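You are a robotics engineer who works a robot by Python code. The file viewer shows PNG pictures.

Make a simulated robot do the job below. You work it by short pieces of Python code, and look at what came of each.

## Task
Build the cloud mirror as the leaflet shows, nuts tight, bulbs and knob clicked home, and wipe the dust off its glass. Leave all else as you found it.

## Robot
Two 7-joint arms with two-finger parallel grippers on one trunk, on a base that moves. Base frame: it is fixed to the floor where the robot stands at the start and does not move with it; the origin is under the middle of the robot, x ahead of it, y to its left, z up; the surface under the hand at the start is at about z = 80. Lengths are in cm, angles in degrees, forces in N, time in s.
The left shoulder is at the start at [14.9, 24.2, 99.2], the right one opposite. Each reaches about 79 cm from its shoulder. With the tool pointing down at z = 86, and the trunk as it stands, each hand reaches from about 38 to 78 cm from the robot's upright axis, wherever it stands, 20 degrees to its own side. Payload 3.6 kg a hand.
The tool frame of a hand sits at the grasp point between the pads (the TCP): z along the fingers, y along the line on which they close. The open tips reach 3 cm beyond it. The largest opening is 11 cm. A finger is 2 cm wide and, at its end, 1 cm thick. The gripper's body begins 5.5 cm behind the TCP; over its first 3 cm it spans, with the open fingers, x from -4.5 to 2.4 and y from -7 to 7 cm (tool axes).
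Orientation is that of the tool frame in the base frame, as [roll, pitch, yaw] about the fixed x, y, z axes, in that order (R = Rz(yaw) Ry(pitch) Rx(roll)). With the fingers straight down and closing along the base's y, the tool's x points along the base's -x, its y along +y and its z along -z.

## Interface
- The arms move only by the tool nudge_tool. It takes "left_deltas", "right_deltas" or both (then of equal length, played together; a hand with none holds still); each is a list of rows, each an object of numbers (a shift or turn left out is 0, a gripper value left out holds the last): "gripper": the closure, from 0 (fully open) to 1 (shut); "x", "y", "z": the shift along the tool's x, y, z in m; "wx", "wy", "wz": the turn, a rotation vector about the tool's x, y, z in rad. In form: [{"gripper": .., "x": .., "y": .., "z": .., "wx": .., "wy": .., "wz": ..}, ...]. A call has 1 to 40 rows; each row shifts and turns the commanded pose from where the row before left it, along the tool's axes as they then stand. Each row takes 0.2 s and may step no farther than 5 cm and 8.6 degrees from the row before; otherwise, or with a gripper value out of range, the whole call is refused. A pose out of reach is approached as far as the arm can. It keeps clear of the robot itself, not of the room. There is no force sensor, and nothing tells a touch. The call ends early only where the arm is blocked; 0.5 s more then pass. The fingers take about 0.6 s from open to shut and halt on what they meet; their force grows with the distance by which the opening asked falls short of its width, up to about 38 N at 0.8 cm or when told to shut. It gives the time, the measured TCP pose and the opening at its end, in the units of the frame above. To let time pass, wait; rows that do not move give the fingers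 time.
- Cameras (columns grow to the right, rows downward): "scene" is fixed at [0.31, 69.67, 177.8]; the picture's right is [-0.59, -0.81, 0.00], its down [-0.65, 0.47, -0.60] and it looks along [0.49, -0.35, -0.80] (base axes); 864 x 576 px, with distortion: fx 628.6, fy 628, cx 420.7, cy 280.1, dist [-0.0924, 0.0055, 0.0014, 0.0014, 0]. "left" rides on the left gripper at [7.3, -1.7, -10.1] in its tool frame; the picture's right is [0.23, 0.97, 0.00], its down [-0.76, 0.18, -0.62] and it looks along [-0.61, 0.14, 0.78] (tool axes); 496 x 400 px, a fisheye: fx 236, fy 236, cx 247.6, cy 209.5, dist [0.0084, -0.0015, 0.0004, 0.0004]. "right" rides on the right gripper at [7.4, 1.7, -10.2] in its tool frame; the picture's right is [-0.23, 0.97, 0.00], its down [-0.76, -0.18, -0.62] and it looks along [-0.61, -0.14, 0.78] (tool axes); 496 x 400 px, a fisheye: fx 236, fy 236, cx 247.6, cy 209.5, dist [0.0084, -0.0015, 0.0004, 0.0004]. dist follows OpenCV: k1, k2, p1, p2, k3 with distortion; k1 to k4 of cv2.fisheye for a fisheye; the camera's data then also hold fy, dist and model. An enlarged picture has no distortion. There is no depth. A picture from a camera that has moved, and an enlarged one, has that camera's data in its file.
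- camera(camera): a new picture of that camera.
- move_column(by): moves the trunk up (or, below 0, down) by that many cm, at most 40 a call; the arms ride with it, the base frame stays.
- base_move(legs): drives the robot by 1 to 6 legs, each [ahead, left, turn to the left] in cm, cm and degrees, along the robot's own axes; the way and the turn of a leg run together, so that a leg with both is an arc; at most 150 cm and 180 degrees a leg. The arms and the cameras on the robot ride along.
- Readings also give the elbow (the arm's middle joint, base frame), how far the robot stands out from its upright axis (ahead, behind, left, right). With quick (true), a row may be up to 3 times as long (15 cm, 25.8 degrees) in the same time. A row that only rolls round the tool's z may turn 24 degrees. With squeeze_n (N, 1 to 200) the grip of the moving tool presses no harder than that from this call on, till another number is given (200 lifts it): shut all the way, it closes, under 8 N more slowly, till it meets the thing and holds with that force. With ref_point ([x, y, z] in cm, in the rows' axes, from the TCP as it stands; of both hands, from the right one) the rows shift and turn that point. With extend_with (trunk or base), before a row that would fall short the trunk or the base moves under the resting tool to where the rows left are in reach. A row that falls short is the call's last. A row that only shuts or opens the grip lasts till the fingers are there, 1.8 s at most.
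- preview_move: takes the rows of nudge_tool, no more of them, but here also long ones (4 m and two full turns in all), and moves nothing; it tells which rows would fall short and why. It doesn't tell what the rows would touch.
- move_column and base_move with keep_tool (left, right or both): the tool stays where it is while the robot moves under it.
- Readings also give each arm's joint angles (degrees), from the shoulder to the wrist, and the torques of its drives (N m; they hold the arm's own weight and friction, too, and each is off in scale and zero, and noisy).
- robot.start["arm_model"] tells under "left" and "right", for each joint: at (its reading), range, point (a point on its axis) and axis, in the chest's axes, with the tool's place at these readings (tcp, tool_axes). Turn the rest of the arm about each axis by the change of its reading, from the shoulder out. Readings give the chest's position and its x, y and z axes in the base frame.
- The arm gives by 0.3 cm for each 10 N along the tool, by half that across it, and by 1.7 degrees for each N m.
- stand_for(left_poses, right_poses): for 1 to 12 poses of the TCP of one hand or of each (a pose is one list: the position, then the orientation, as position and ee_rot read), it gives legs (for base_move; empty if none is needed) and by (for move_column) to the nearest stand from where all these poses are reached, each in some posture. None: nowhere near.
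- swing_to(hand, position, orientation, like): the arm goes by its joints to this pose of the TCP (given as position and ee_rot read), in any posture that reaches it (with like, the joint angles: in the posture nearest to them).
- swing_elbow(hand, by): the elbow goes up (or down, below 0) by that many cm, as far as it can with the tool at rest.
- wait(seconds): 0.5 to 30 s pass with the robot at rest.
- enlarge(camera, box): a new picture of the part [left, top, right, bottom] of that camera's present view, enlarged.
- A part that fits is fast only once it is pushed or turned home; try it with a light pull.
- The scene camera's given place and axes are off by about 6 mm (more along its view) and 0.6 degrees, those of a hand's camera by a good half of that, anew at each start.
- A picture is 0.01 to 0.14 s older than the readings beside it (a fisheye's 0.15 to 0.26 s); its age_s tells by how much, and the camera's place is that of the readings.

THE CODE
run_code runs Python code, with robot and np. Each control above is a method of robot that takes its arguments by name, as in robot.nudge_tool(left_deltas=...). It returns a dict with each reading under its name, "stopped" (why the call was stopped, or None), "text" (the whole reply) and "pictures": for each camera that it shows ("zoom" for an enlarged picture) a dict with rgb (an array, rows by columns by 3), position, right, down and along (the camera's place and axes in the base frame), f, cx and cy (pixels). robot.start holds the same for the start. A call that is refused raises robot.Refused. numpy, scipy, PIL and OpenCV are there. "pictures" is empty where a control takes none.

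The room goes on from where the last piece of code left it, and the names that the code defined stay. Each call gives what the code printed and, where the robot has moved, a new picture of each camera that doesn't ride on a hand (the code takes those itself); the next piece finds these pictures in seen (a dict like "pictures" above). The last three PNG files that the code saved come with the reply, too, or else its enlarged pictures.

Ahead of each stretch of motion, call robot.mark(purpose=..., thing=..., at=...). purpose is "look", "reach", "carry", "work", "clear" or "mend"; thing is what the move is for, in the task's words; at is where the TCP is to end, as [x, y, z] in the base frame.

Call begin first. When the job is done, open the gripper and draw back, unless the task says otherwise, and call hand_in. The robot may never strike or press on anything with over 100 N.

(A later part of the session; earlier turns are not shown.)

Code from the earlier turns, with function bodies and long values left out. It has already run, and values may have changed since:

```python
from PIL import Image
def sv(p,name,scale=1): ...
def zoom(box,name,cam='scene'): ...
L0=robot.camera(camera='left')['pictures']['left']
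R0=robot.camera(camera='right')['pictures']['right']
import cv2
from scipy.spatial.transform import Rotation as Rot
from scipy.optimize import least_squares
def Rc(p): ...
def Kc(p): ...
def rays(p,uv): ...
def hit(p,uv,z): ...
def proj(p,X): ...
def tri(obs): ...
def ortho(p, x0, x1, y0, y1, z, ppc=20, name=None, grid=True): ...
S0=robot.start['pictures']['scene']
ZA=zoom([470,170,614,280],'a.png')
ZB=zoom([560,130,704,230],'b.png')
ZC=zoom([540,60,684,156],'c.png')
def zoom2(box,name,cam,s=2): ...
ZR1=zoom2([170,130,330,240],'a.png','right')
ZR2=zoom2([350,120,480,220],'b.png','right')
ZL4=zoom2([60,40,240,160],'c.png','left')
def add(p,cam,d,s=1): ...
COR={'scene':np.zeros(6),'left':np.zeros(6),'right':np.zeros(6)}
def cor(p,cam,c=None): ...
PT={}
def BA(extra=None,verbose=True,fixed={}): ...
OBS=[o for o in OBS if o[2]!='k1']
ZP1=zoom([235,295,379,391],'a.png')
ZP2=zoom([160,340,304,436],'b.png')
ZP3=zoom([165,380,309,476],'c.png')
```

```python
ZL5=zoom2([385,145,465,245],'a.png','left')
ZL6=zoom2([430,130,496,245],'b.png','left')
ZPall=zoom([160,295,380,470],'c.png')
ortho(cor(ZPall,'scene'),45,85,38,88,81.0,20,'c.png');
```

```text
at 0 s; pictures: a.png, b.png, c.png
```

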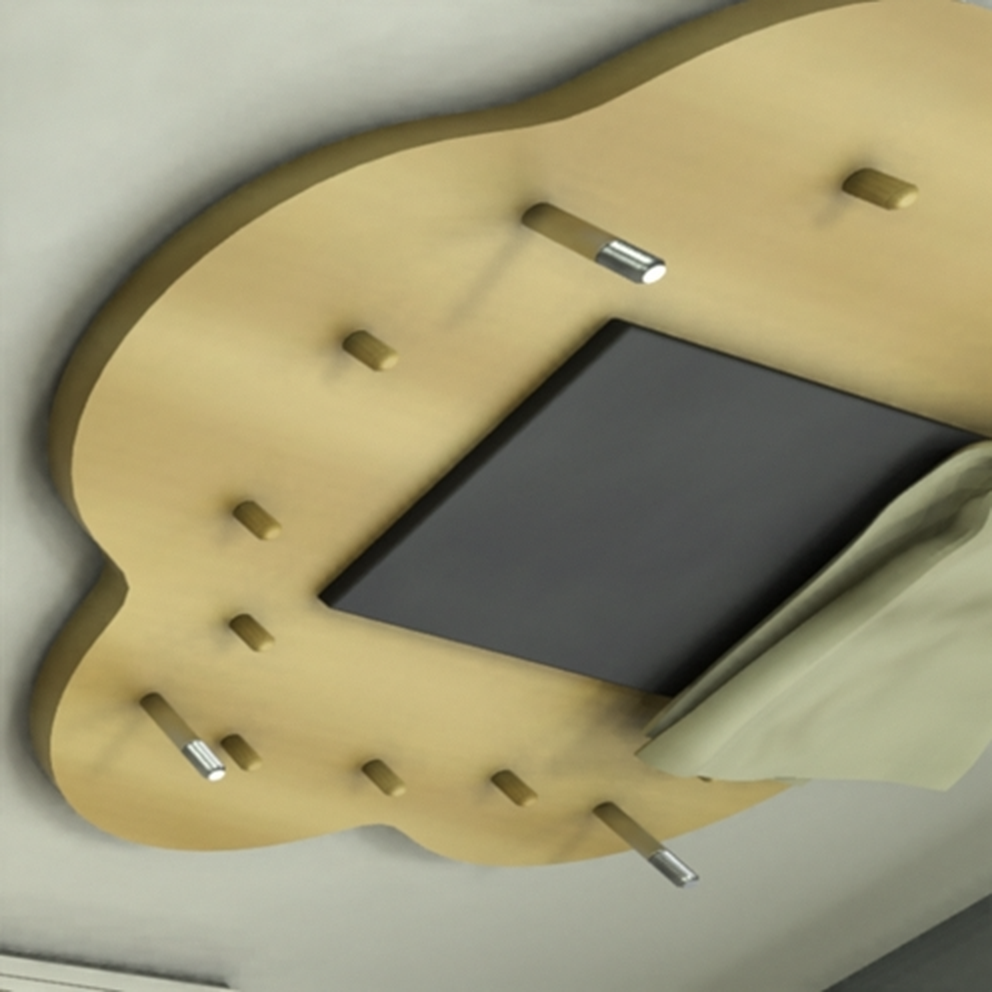

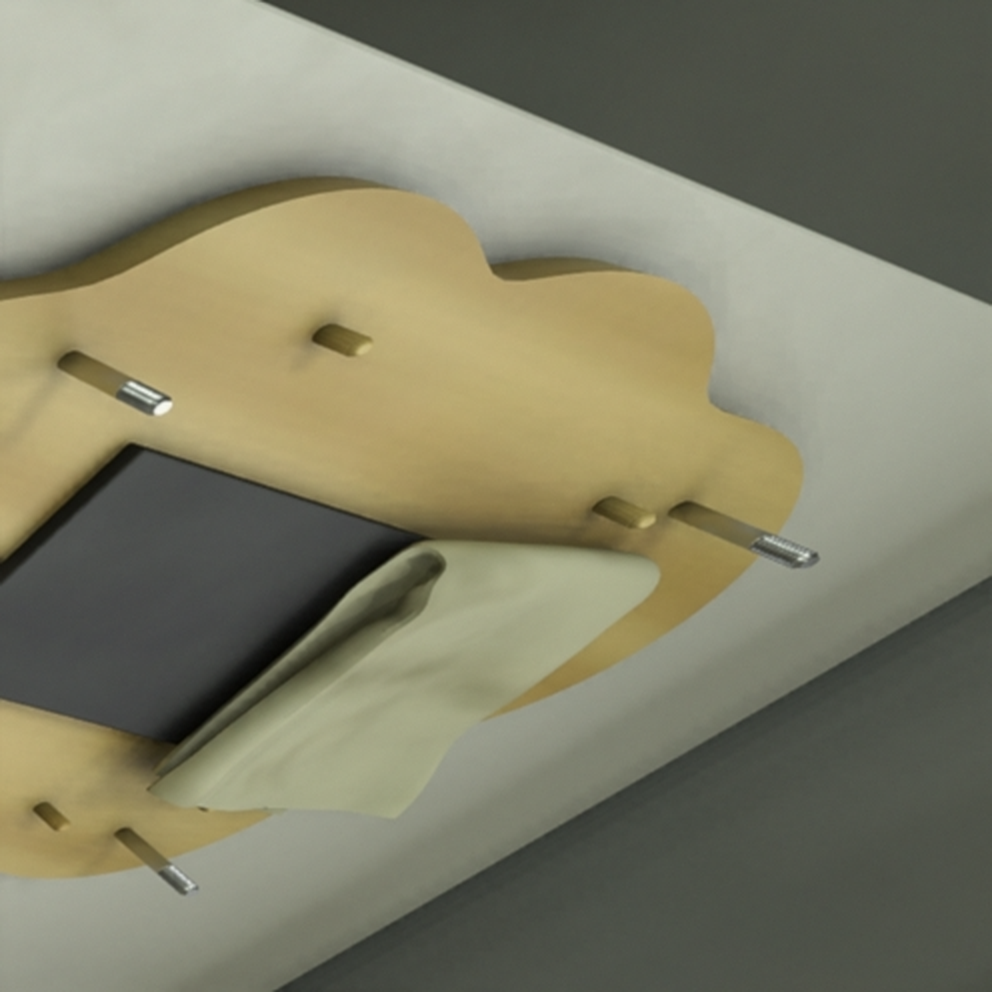

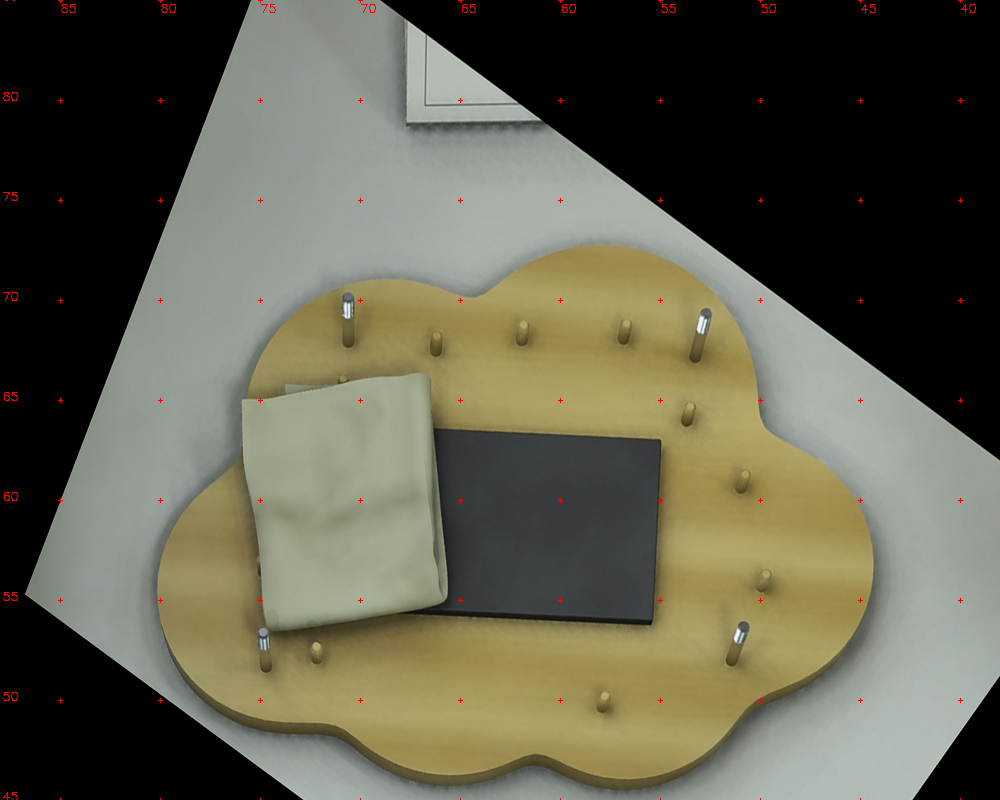

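```python
add(ZP1,'scene',dict(A=(595.5,394),B=(284,75),p2=(582,313),p3=(468,217.5),p4=(335,187.5),p5=(180,149),p6=(31,235),A0=(607,448),B0=(301.5,130),padN=(457,469),padF=(319,251)))
add(ZP2,'scene',dict(C=(204,83),p7=(365,52.5),p10=(408,548),C0=(234.5,135),p8=(252,183),cl1=(108,299),cl2=(385,107)))
add(ZP3,'scene',dict(D=(283.5,346),p10=(381,312),D0=(314.5,392)))
add(ZL5,'left',dict(A=(654,272),B=(217,773),C=(692,881),p1=(908,198),p2=(389,362),p3=(272,532),p4=(266,644),p5=(255,763),p6=(398,789),p7=(530,799),A0=(537,213),B0=(151,700),padN=(633,325),padF=(330,606)),2)
add(ZL6,'left',dict(D=(811,560),p10=(648,520),D0=(681,511),cl1=(398,818),cl2=(147,792)),2)
BA()
```

```text
scene [ 0.34  0.17 -0.19 -0.63  0.09  0.24]
left [ 0.14 -0.08 -0.12 -0.09 -0.13 -0.43]
right [ 0.03 -0.08  0.25  0.02  0.06  0.13]
A [51.88 51.43 84.08] [np.float64(0.01), np.float64(0.04)]
A0 [51.87 51.47 80.92] [np.float64(0.01), np.float64(0.03)]
B [67.   53.26 83.97] [np.float64(0.0), np.float64(0.01)]
B0 [67.03 53.27 80.88] [np.float64(0.0), np.float64(0.02)]
C [67.73 70.56 83.99] [np.float64(0.01), np.float64(0.07)]
D [51.52 74.65 84.09] [np.float64(0.0), np.float64(0.0)]
D0 [51.5  74.68 80.95] [np.float64(0.02), np.float64(0.13)]
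b1 [59.17  7.37 83.27] [np.float64(0.01), np.float64(0.0), np.float64(0.02)]
b2 [58.42  0.41 83.26] [np.float64(0.01), np.float64(0.02), np.float64(0.03)]
b3 [57.62 -6.49 83.29] [np.float64(0.02), np.float64(0.03)]
b4 [ 56.86 -13.44  83.29] [np.float64(0.01), np.float64(0.01), np.float64(0.01)]
b5 [ 56.14 -20.47  83.2 ] [np.float64(0.0), np.float64(0.0)]
b6 [ 55.37 -27.44  83.18] [np.float64(0.01), np.float64(0.01)]
cl1 [63.31 75.72 83.19] [np.float64(0.0), np.float64(0.02)]
cl2 [64.73 66.54 82.62] [np.float64(0.02), np.float64(0.08)]
kn [ 50.66 -22.81  81.68] [np.float64(0.01), np.float64(0.01)]
n1 [61.25 -8.15 81.98] [np.float64(0.02), np.float64(0.03)]
n2 [ 60.04 -19.32  81.56] [np.float64(0.03), np.float64(0.03), np.float64(0.0)]
n3 [ 50.08 -16.31  81.61] [np.float64(0.01), np.float64(0.01), np.float64(0.0)]
n4 [ 48.75 -28.22  81.61] [np.float64(0.02), np.float64(0.02)]
p10 [51.93 72.12 82.05] [np.float64(0.0), np.float64(0.0), np.float64(0.0)]
p2 [55.57 49.91 82.04] [np.float64(0.01), np.float64(0.03)]
p3 [60.49 50.94 81.99] [np.float64(0.0), np.float64(0.01)]
p4 [63.82 53.65 81.97] [np.float64(0.01), np.float64(0.03)]
p5 [67.87 56.8  81.95] [np.float64(0.02), np.float64(0.06)]
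p6 [67.81 61.87 81.93] [np.float64(0.01), np.float64(0.03)]
p7 [67.29 66.18 81.94] [np.float64(0.01), np.float64(0.06)]
padF [62.51 55.06 81.4 ] [np.float64(0.01), np.float64(0.02)]
padN [53.56 55.45 81.49] [np.float64(0.01), np.float64(0.04)]
s1 [52.82  8.59 81.59] [np.float64(0.02), np.float64(0.01), np.float64(0.04)]
s2 [52.18  3.12 81.6 ] [np.float64(0.01), np.float64(0.0), np.float64(0.01)]
s3 [51.59 -2.35 81.56] [np.float64(0.01), np.float64(0.03), np.float64(0.03)]
s4 [51.01 -7.83 81.57] [np.float64(0.01), np.float64(0.02), np.float64(0.02), np.float64(0.03)]
tc [50.35 13.78 80.31] [np.float64(0.06), np.float64(0.07), np.float64(0.07)]
at 0 s; pictures: none, as the robot has not moved
```

```python
ZL7=zoom2([0,135,60,225],'a.png','left')
ZF=zoom([420,95,600,215],'b.png')
ZG=zoom([420,60,690,240],'c.png')
ortho(cor(ZG,'scene'),45,97,-58,16,82.5,14,'c.png');
```

```text
at 0 s; pictures: a.png, b.png, c.png
```

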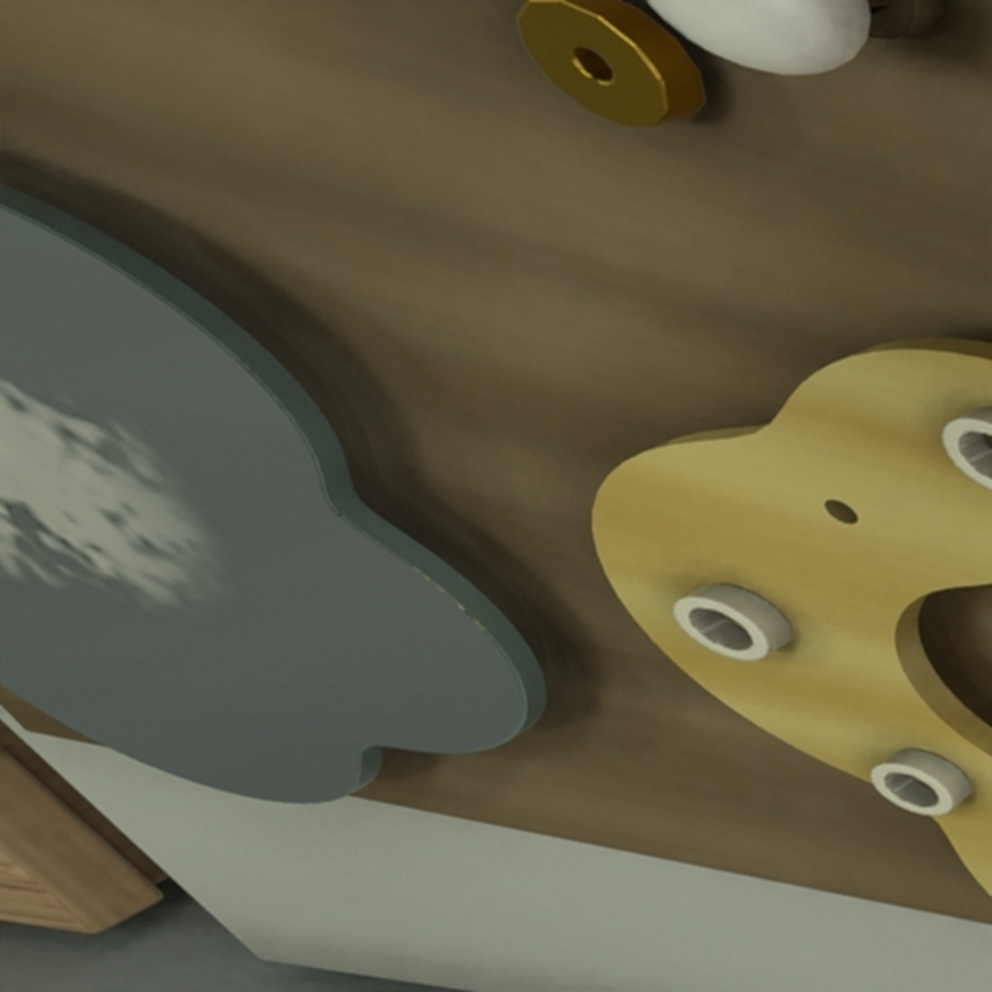

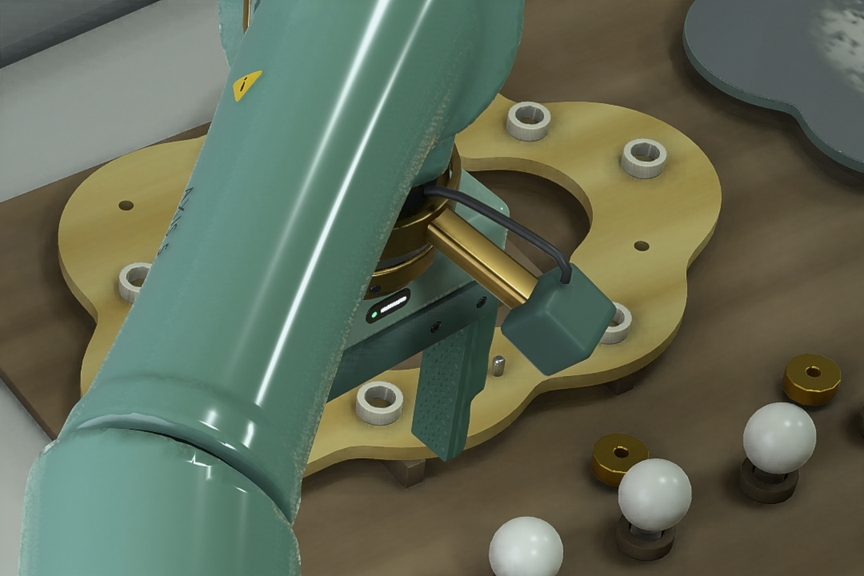

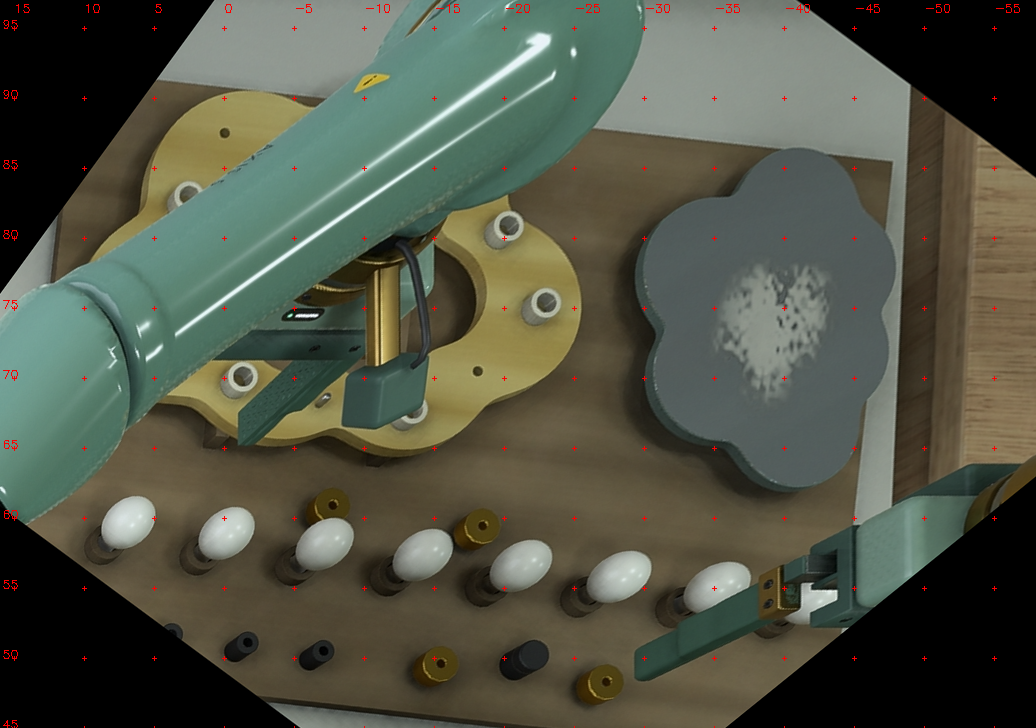

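```python
def T2(*obs):
    return tri([(cor(p,c),(np.array(uv,float)+0.5)/s-0.5) for p,c,uv,s in obs])
print('g notch mid',T2((ZC,'scene',(276,346),1),(ZL7,'left',(337,515),2)))
print('g notch far',T2((ZC,'scene',(199,189),1),(ZL7,'left',(364,749),2)))
print('sock',T2((ZC,'scene',(96,402),1),(ZL7,'left',(716,627),2)))
print('hole',T2((ZC,'scene',(93,515),1),(ZL7,'left',(841,512),2)))
print('sock2',T2((ZF,'scene',(528,115),1),(ZL7,'left',(911,789),2)))
print('pin',T2((ZF,'scene',(499,358),1),(ZL4,'left',(408,892),2)))
print('hole D?',T2((ZF,'scene',(641,246),1),(ZL4,'left',(149,878),2)))
print('sock3',T2((ZF,'scene',(380,396),1),(ZL4,'left',(556,942),2)))
ortho(cor(ZC,'scene'),58,90,-52,-24,82.4,28,'a.png');
print(robot.start['text'])
```

```text
g notch mid (array([ 74.01, -31.96,  81.97]), [0.03, 0.03])
g notch far (array([ 83.4 , -36.76,  82.05]), [0.01, 0.01])
sock (array([ 74.97, -22.52,  82.97]), [0.07, 0.07])
hole (array([ 71.11, -18.91,  81.64]), [0.01, 0.01])
sock2 (array([ 80.98, -20.38,  82.4 ]), [0.01, 0.01])
pin (array([67.12, -5.64, 84.65]), [0.08, 0.08])
hole D? (array([ 70.95, -18.7 ,  81.81]), [0.03, 0.03])
sock3 (array([69.95, -1.26, 82.53]), [0.13, 0.13])
clock: 0.0
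left_position: [54.37, 17.09, 102.58]
left_ee_rot: [179.9, 0.1, -179.9]
left_grip_width: 10.99
left_joint angles: [149.8, 34.1, -102.8, 92.0, 163.9, -122.1, 98.8]
left_joint torques: [14.78, -2.41, 5.41, -1.59, 0.4, -0.25, 0.02]
left_elbow: [36.65, 39.32, 115.62]
right_position: [43.12, -23.54, 97.71]
right_ee_rot: [-180.0, 0.0, -179.9]
right_grip_width: 11.0
right_joint angles: [133.6, 57.0, -78.8, 124.6, -112.8, 135.8, -157.9]
right_joint torques: [9.33, -2.71, 5.27, -2.5, -0.06, 0.05, 0.03]
right_elbow: [32.57, -48.91, 107.09]
trunk travel left (down, up): [-11.3, 65.0]
robot x, y, heading: [-0.1, 0.03, 0.2]
stands out: [59.8, 27.0, 46.4, 55.4]
chest position: [13.05, 0.07, 99.9]
chest axes: [[0.9322, 0.0, -0.362], [0.0, 1.0, 0.0], [0.362, 0.0, 0.9322]]
at 0 s; pictures: a.png
```

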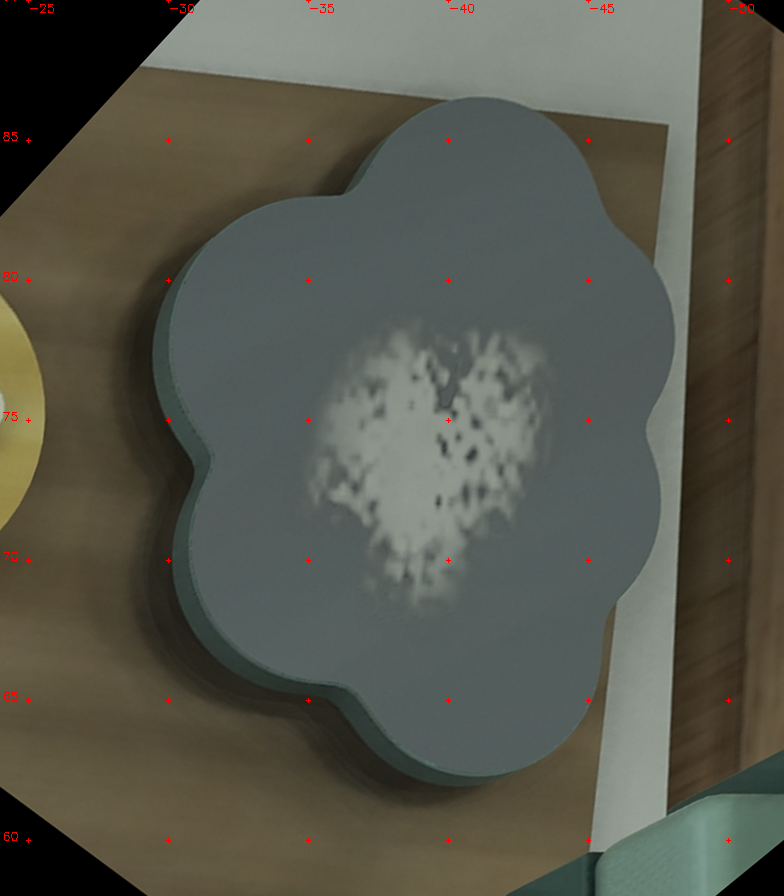

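```python
ppc=28
im=ortho(cor(ZC,'scene'),58,90,-52,-24,82.2,ppc,None,grid=False).astype(float)
sm=cv2.GaussianBlur(im,(0,0),1.0)
# top face: bluish grey, brighter than the rim
m=((sm[...,2]-sm[...,0]>1)&(sm[...,2]>72)&(sm[...,2]<118)).astype('uint8')
m=cv2.morphologyEx(m,cv2.MORPH_OPEN,np.ones((5,5)))
cs,_=cv2.findContours(m,cv2.RETR_EXTERNAL,cv2.CHAIN_APPROX_NONE); c=max(cs,key=cv2.contourArea)[:,0,:]
GO=np.c_[90-c[:,1]/ppc,-24-c[:,0]/ppc]
v=im.astype('uint8').copy(); v[c[:,1],c[:,0]]=(255,0,0); Image.fromarray(v).save('a.png')
print(cv2.contourArea(c)/ppc**2, GO.min(0),GO.max(0))
cS=lambda p:cor(p,'scene')
PT['p1']=T2((ZL5,'left',(908,198),2),(ZPall,'scene',proj(cS(ZPall),[49.6,57.85,82.03]),1))[0]
print(PT['p1'],hit(cor(ZL5,'left'),(453.75,98.75),82.03))
print('p8',hit(cS(ZP2),(252,183),81.95),'p9 base',hit(cS(ZP3),(232,266),80.93))
zoom([620,0,864,170],'b.png'); zoom([500,380,800,576],'c.png')
```

```text
319.1900510204082 [ 62.43 -48.36] [ 86.75 -30.21]
[49.56 57.86 82.11] [49.56 57.98 82.03]
p8 [65.18 70.83 81.95] p9 base [56.32 74.96 80.93]
at 0 s; pictures: a.png, b.png, c.png
```

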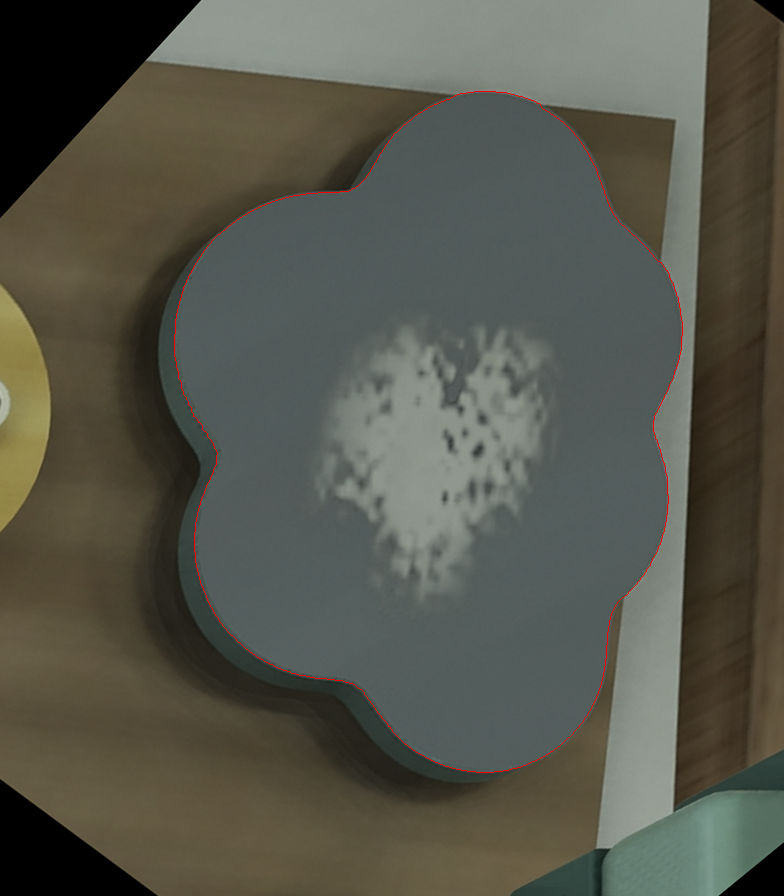

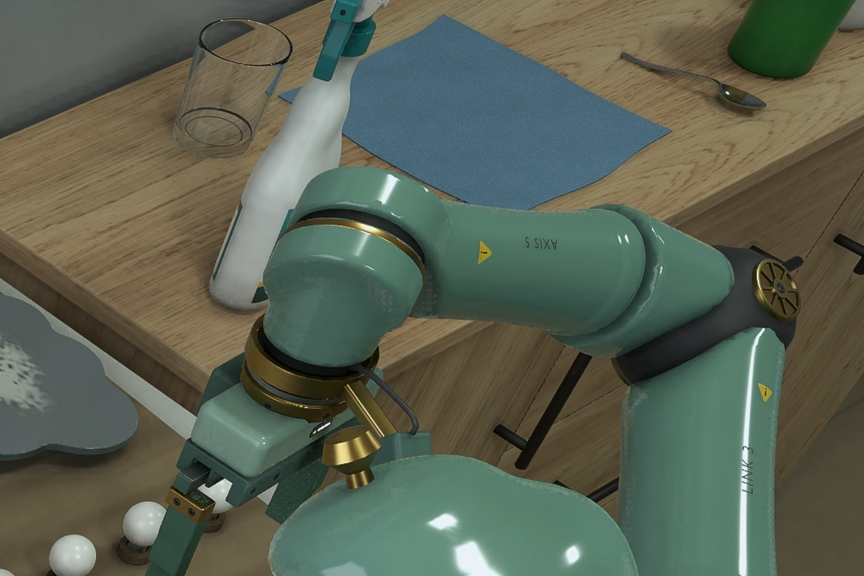

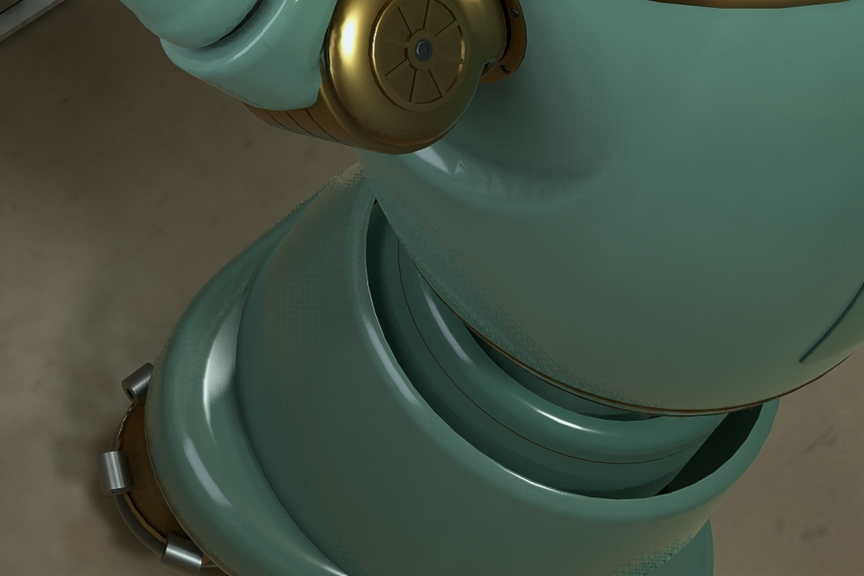

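```python
import matplotlib; matplotlib.use('Agg'); import matplotlib.pyplot as plt
from scipy.ndimage import gaussian_filter1d
GO=gaussian_filter1d(GO,4,axis=0,mode='wrap')
gc=GO.mean(0); GL=GO-gc
def R2(a): a=np.radians(a); return np.array([[np.cos(a),-np.sin(a)],[np.sin(a),np.cos(a)]])
pegs=np.array([PT[k][:2] for k in ['p1','p2','p3','p4','p5','p6','p7']]+[[65.18,70.83],[56.32,74.96],PT['p10'][:2]])
def sdist(poly,q): return -cv2.pointPolygonTest(poly.astype('f4').reshape(-1,1,2),(float(q[0]),float(q[1])),True)
def fg(x):
    P=GL@R2(x[2]).T+x[:2]
    return [sdist(P,q)-x[3] for q in pegs]
s=least_squares(fg,[58.5,62.3,-91,0.5],diff_step=1e-3); print(gc,s.x,np.array(fg(s.x))+s.x[3]); GFIT=s.x
P=GL@R2(s.x[2]).T+s.x[:2]
fig,ax=plt.subplots(figsize=(11,8)); ax.plot(P[:,1],P[:,0])
for q in pegs: ax.add_patch(plt.Circle(q[::-1],0.3,color='g'))
for k in 'ABCD': ax.add_patch(plt.Circle(PT[k][1::-1],0.3,color='r'))
ax.set_aspect('equal'); ax.invert_xaxis(); ax.set_xticks(range(46,80)); ax.set_yticks(range(47,72)); ax.grid(); plt.tight_layout(); plt.savefig('a.png',dpi=90); plt.close()
```

```text
Traceback (most recent call last):
  File "code14", line 1, in <module>
    import matplotlib; matplotlib.use('Agg'); import matplotlib.pyplot as plt
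    ^^^^^^^^^^^^^^^^^
ModuleNotFoundError: No module named 'matplotlib'
at 0 s; pictures: none, as the robot has not moved
```

```python
from scipy.ndimage import gaussian_filter1d
GO=gaussian_filter1d(GO,4,axis=0,mode='wrap')
gc=GO.mean(0); GL=GO-gc
def R2(a): a=np.radians(a); return np.array([[np.cos(a),-np.sin(a)],[np.sin(a),np.cos(a)]])
pegs=np.array([PT[k][:2] for k in ['p1','p2','p3','p4','p5','p6','p7']]+[[65.18,70.83],[56.32,74.96],PT['p10'][:2]])
def sdist(poly,q): return -cv2.pointPolygonTest(poly.astype('f4').reshape(-1,1,2),(float(q[0]),float(q[1])),True)
def fg(x):
    P=GL@R2(x[2]).T+x[:2]
    return [sdist(P,q)-x[3] for q in pegs]
s=least_squares(fg,[58.5,62.3,-91,0.5],diff_step=1e-3); print(gc,s.x,np.array(fg(s.x))+s.x[3]); GFIT=s.x
P=GL@R2(s.x[2]).T+s.x[:2]
im=ortho(cS(ZPall),45,75,43,82,80.9,26)
def o2p(q,x1=75,y1=82,ppc=26): q=np.array(q).reshape(-1,2); return np.c_[(y1-q[:,1])*ppc,(x1-q[:,0])*ppc].round().astype('i4')
cv2.polylines(im,[o2p(P)],True,(0,0,255),1)
for q in pegs: cv2.circle(im,tuple(o2p(q)[0].tolist()),8,(0,255,0),1)
for k in 'ABCD': cv2.circle(im,tuple(o2p(PT[k][:2])[0].tolist()),8,(255,0,0),1)
Image.fromarray(im).save('a.png')
```

```text
[ 74.63 -39.54] [ 58.5   62.32 -86.52   0.48] [0.4  0.47 0.55 0.54 0.45 0.39 0.44 0.51 0.57 0.49]
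at 0 s; pictures: a.png
```

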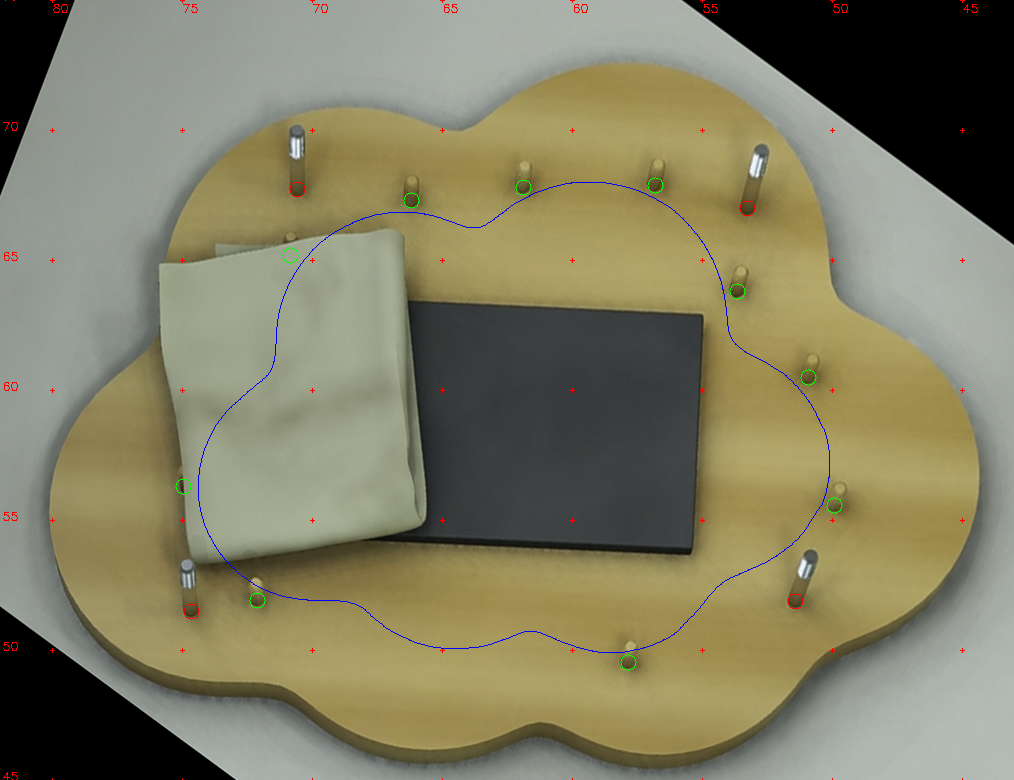

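```python
cs0=cS(S0); cR0=cor(R0,'right'); cL0=cor(L0,'left')
print('table edge',[hit(cs0,u,79.9) for u in [(143,543),(400,385),(620,255),(695,213)]])
print('table corner R',hit(cR0,(69,142),79.9), hit(cR0,(400,75),79.9))
ZS=zoom([640,0,784,96],'a.png'); ZR3=zoom2([0,150,130,380],'b.png','right')
print('base front',hit(cR0,(245,6),8), hit(cs0,(540,548),8))
print('leaflet',hit(cs0,(187,312),80),hit(cs0,(370,211),80))
print(T2((S0,'scene',(370,211),1),(L0,'left',(518,485),2)), T2((S0,'scene',(187,312),1),(L0,'left',(819,519),2)))
```

```text
table edge [array([44.43, 91.08, 79.9 ]), array([43.4 , 43.82, 79.9 ]), array([40.81, -8.33, 79.9 ]), array([ 39.14, -30.18,  79.9 ])]
table corner R [ 38.79 -49.88  79.9 ] [40.57 -3.26 79.9 ]
base front [ 17.26 -18.68   8.  ] [14.79 22.54  8.  ]
leaflet [79.65 67.7  80.  ] [80.45 25.51 80.  ]
(array([80.62, 25.4 , 79.65]), [0.1, 0.1]) (array([79.44, 67.71, 80.04]), [0.14, 0.14])
at 0 s; pictures: a.png, b.png
```

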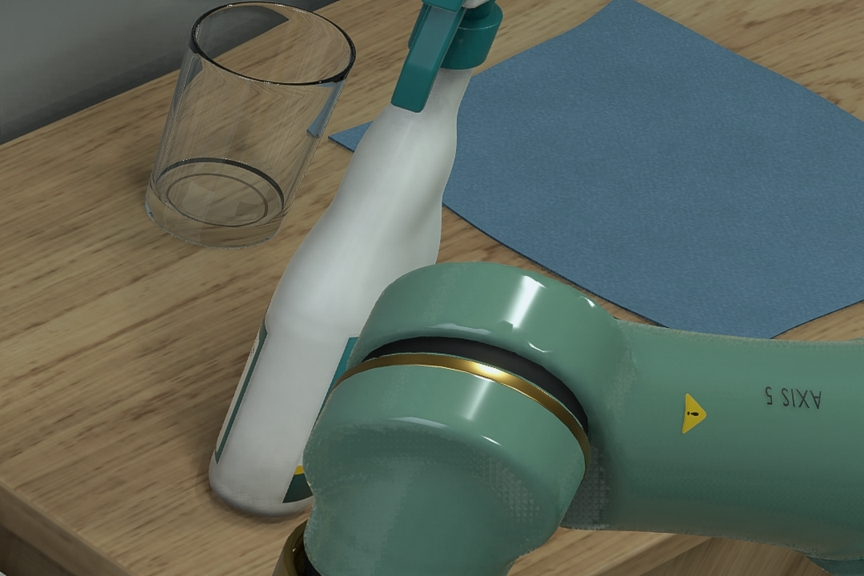

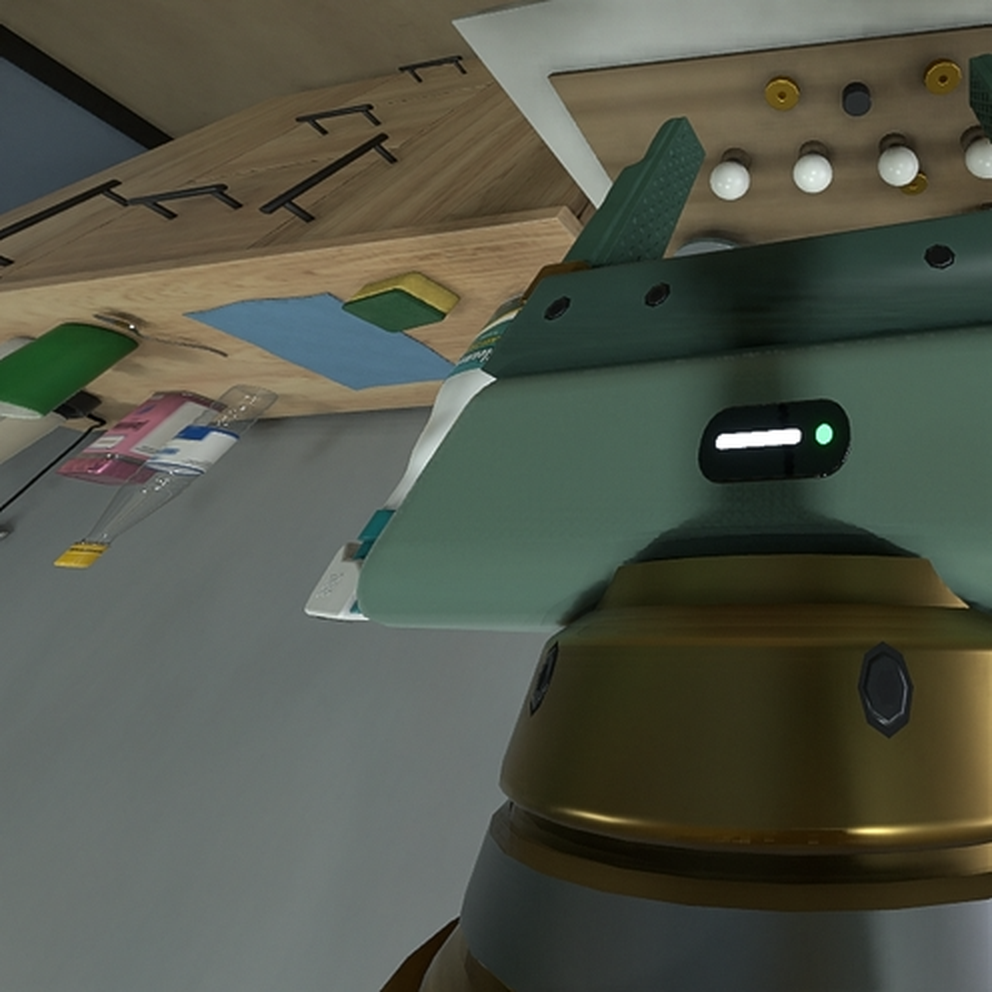

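```python
print('blue corner',T2((S0,'scene',(812,36),1),(ZR3,'right',(183,314),2)))
print('blue corner2',T2((ZS,'scene',(622,-3),1),(ZR3,'right',(358,388),2)))
print('bottle neck',T2((ZS,'scene',(455,62),1),(ZR3,'right',(392,518),2)))
for z in (84,86,88): print(z,'counter corner',hit(cor(ZR3,'right'),(283,108),z),'bottle base',hit(cS(ZS),(262,485),z), 'counter left edge',hit(cs0,(583,41),z))
AM=robot.start['arm_model']
def FK(h,q,full=False):
    m=AM[h]; T=np.eye(4); pts=[]
    for i in range(7):
        a=np.array(m['axis'][i]);a=a/np.linalg.norm(a); p=np.array(m['point'][i])
        pts.append(T[:3,:3]@p+T[:3,3])
        R=Rot.from_rotvec(a*np.radians(q[i]-m['at'][i])).as_matrix(); M=np.eye(4); M[:3,:3]=R; M[:3,3]=p-R@p; T=T@M
    P=T[:3,:3]@np.array(m['tcp'])+T[:3,3]; R=T[:3,:3]@np.array(m['tool_axes']).T
    return (P,R,np.array(pts)) if full else (P,R)
def chest(r): return np.array(r['chest position']),np.array(r['chest axes']).T
cp,cR=chest(robot.start)
for h in ('left','right'):
    P,R,pts=FK(h,robot.start[h+'_joint angles'],True); print(cp+cR@P); print(cp+pts@cR.T)
print(robot.preview_move(left_deltas=[dict(x=-0.05,y=0.53,z=0.19)]))
print(robot.stand_for(left_poses=[[66.3,-41,84.4,180,0,180]],right_poses=[[84,-41,84.4,180,0,180]]))
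```

```text
blue corner (array([  63.67, -117.87,   79.52]), [0.14, 0.14])
blue corner2 (array([  89.46, -120.46,   78.67]), [0.1, 0.1])
bottle neck (array([ 70.59, -67.82, 100.73]), [0.03, 0.03])
84 counter corner [ 54.74 -49.61  84.  ] bottle base [ 68.03 -60.73  84.  ] counter left edge [ 95.37 -52.1   84.  ]
86 counter corner [ 53.14 -47.25  86.  ] bottle base [ 66.59 -57.93  86.  ] counter left edge [ 93.34 -49.48  86.  ]
88 counter corner [ 51.54 -44.89  88.  ] bottle base [ 65.15 -55.13  88.  ] counter left edge [ 91.32 -46.87  88.  ]
[ 54.29  17.13 102.66]
[[ 14.84  17.44  99.21]
 [ 14.84  24.25  99.21]
 [ 20.9   29.49 104.05]
 [ 36.68  39.38 115.83]
 [ 43.62  33.32 118.73]
 [ 54.25  17.13 121.67]
 [ 54.26  17.13 116.17]]
[ 42.94 -23.43  97.74]
[[ 14.84 -17.29  99.21]
 [ 14.84 -24.1   99.21]
 [ 19.55 -31.94 101.16]
 [ 32.56 -48.7  107.13]
 [ 37.47 -41.39 111.11]
 [ 42.94 -23.45 116.75]
 [ 42.93 -23.44 111.25]]
{'stopped': None, 'text': 'left hand would fall short: row 1 (row 1: the arm is stretched; short by 5.2 cm and 0.0 degrees; no clear posture reaches the last pose from here; it does with the base 7.1 cm ahead and 7.1 to the left; it does with the tool turned by [21.0, -21.0, 0.0] degrees about the base axes; with extend_with the robot looks for a place from which the rows are in reach)', 'left hand would fall short': 'row 1 (row 1: the arm is stretched; short by 5.2 cm and 0.0 degrees; no clear posture reaches the last pose from here; it does with the base 7.1 cm ahead and 7.1 to the left; it does with the tool turned by [21.0, -21.0, 0.0] degrees about the base axes; with extend_with the robot looks for a place from which the rows are in reach)', 'pictures': {}}
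{'stopped': None, 'text': 'legs: [[22.5, -37.5, 0.0], [0.0, 0.0, 15.0]]\nby: 10.0', 'legs': [[22.5, -37.5, 0.0], [0.0, 0.0, 15.0]], 'by': 10.0, 'pictures': {}}
at 0 s; pictures: scene
```

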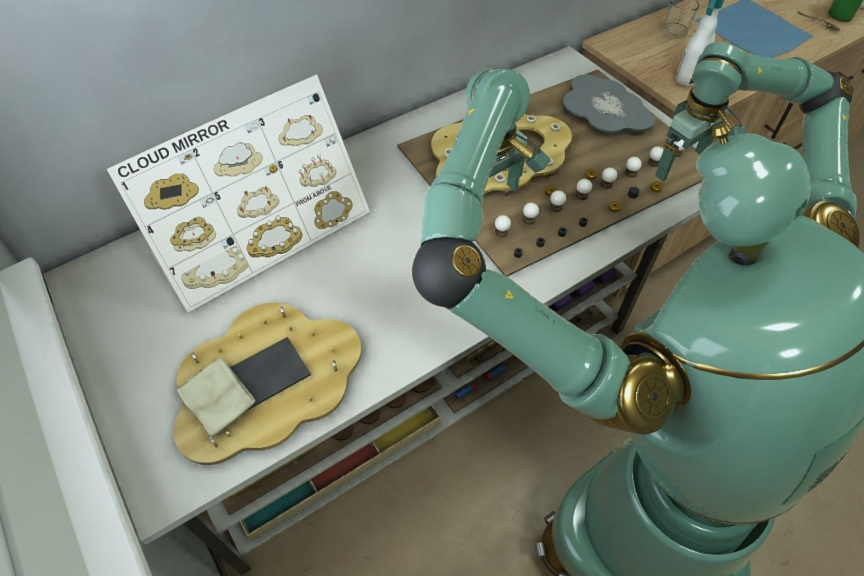

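```python
for u in [(808,158),(845,62),(830,105)]: print('wall foot',hit(cL0,np.array(u)/2,0))
print('ledge corner',T2((S0,'scene',(33,258),1),(L0,'left',(868,650),2)))
ZL8=zoom2([380,0,496,120],'a.png','left'); ZL9=zoom2([390,240,496,380],'b.png','left'); ZW=zoom([0,230,260,576],'c.png')
```

```text
wall foot [32.63 94.77 -0.  ]
wall foot [ 2.35 95.61  0.  ]
wall foot [16.   95.46  0.  ]
ledge corner (array([93.62, 86.21, 95.13]), [0.74, 0.74])
at 0 s; pictures: a.png, b.png, c.png
```

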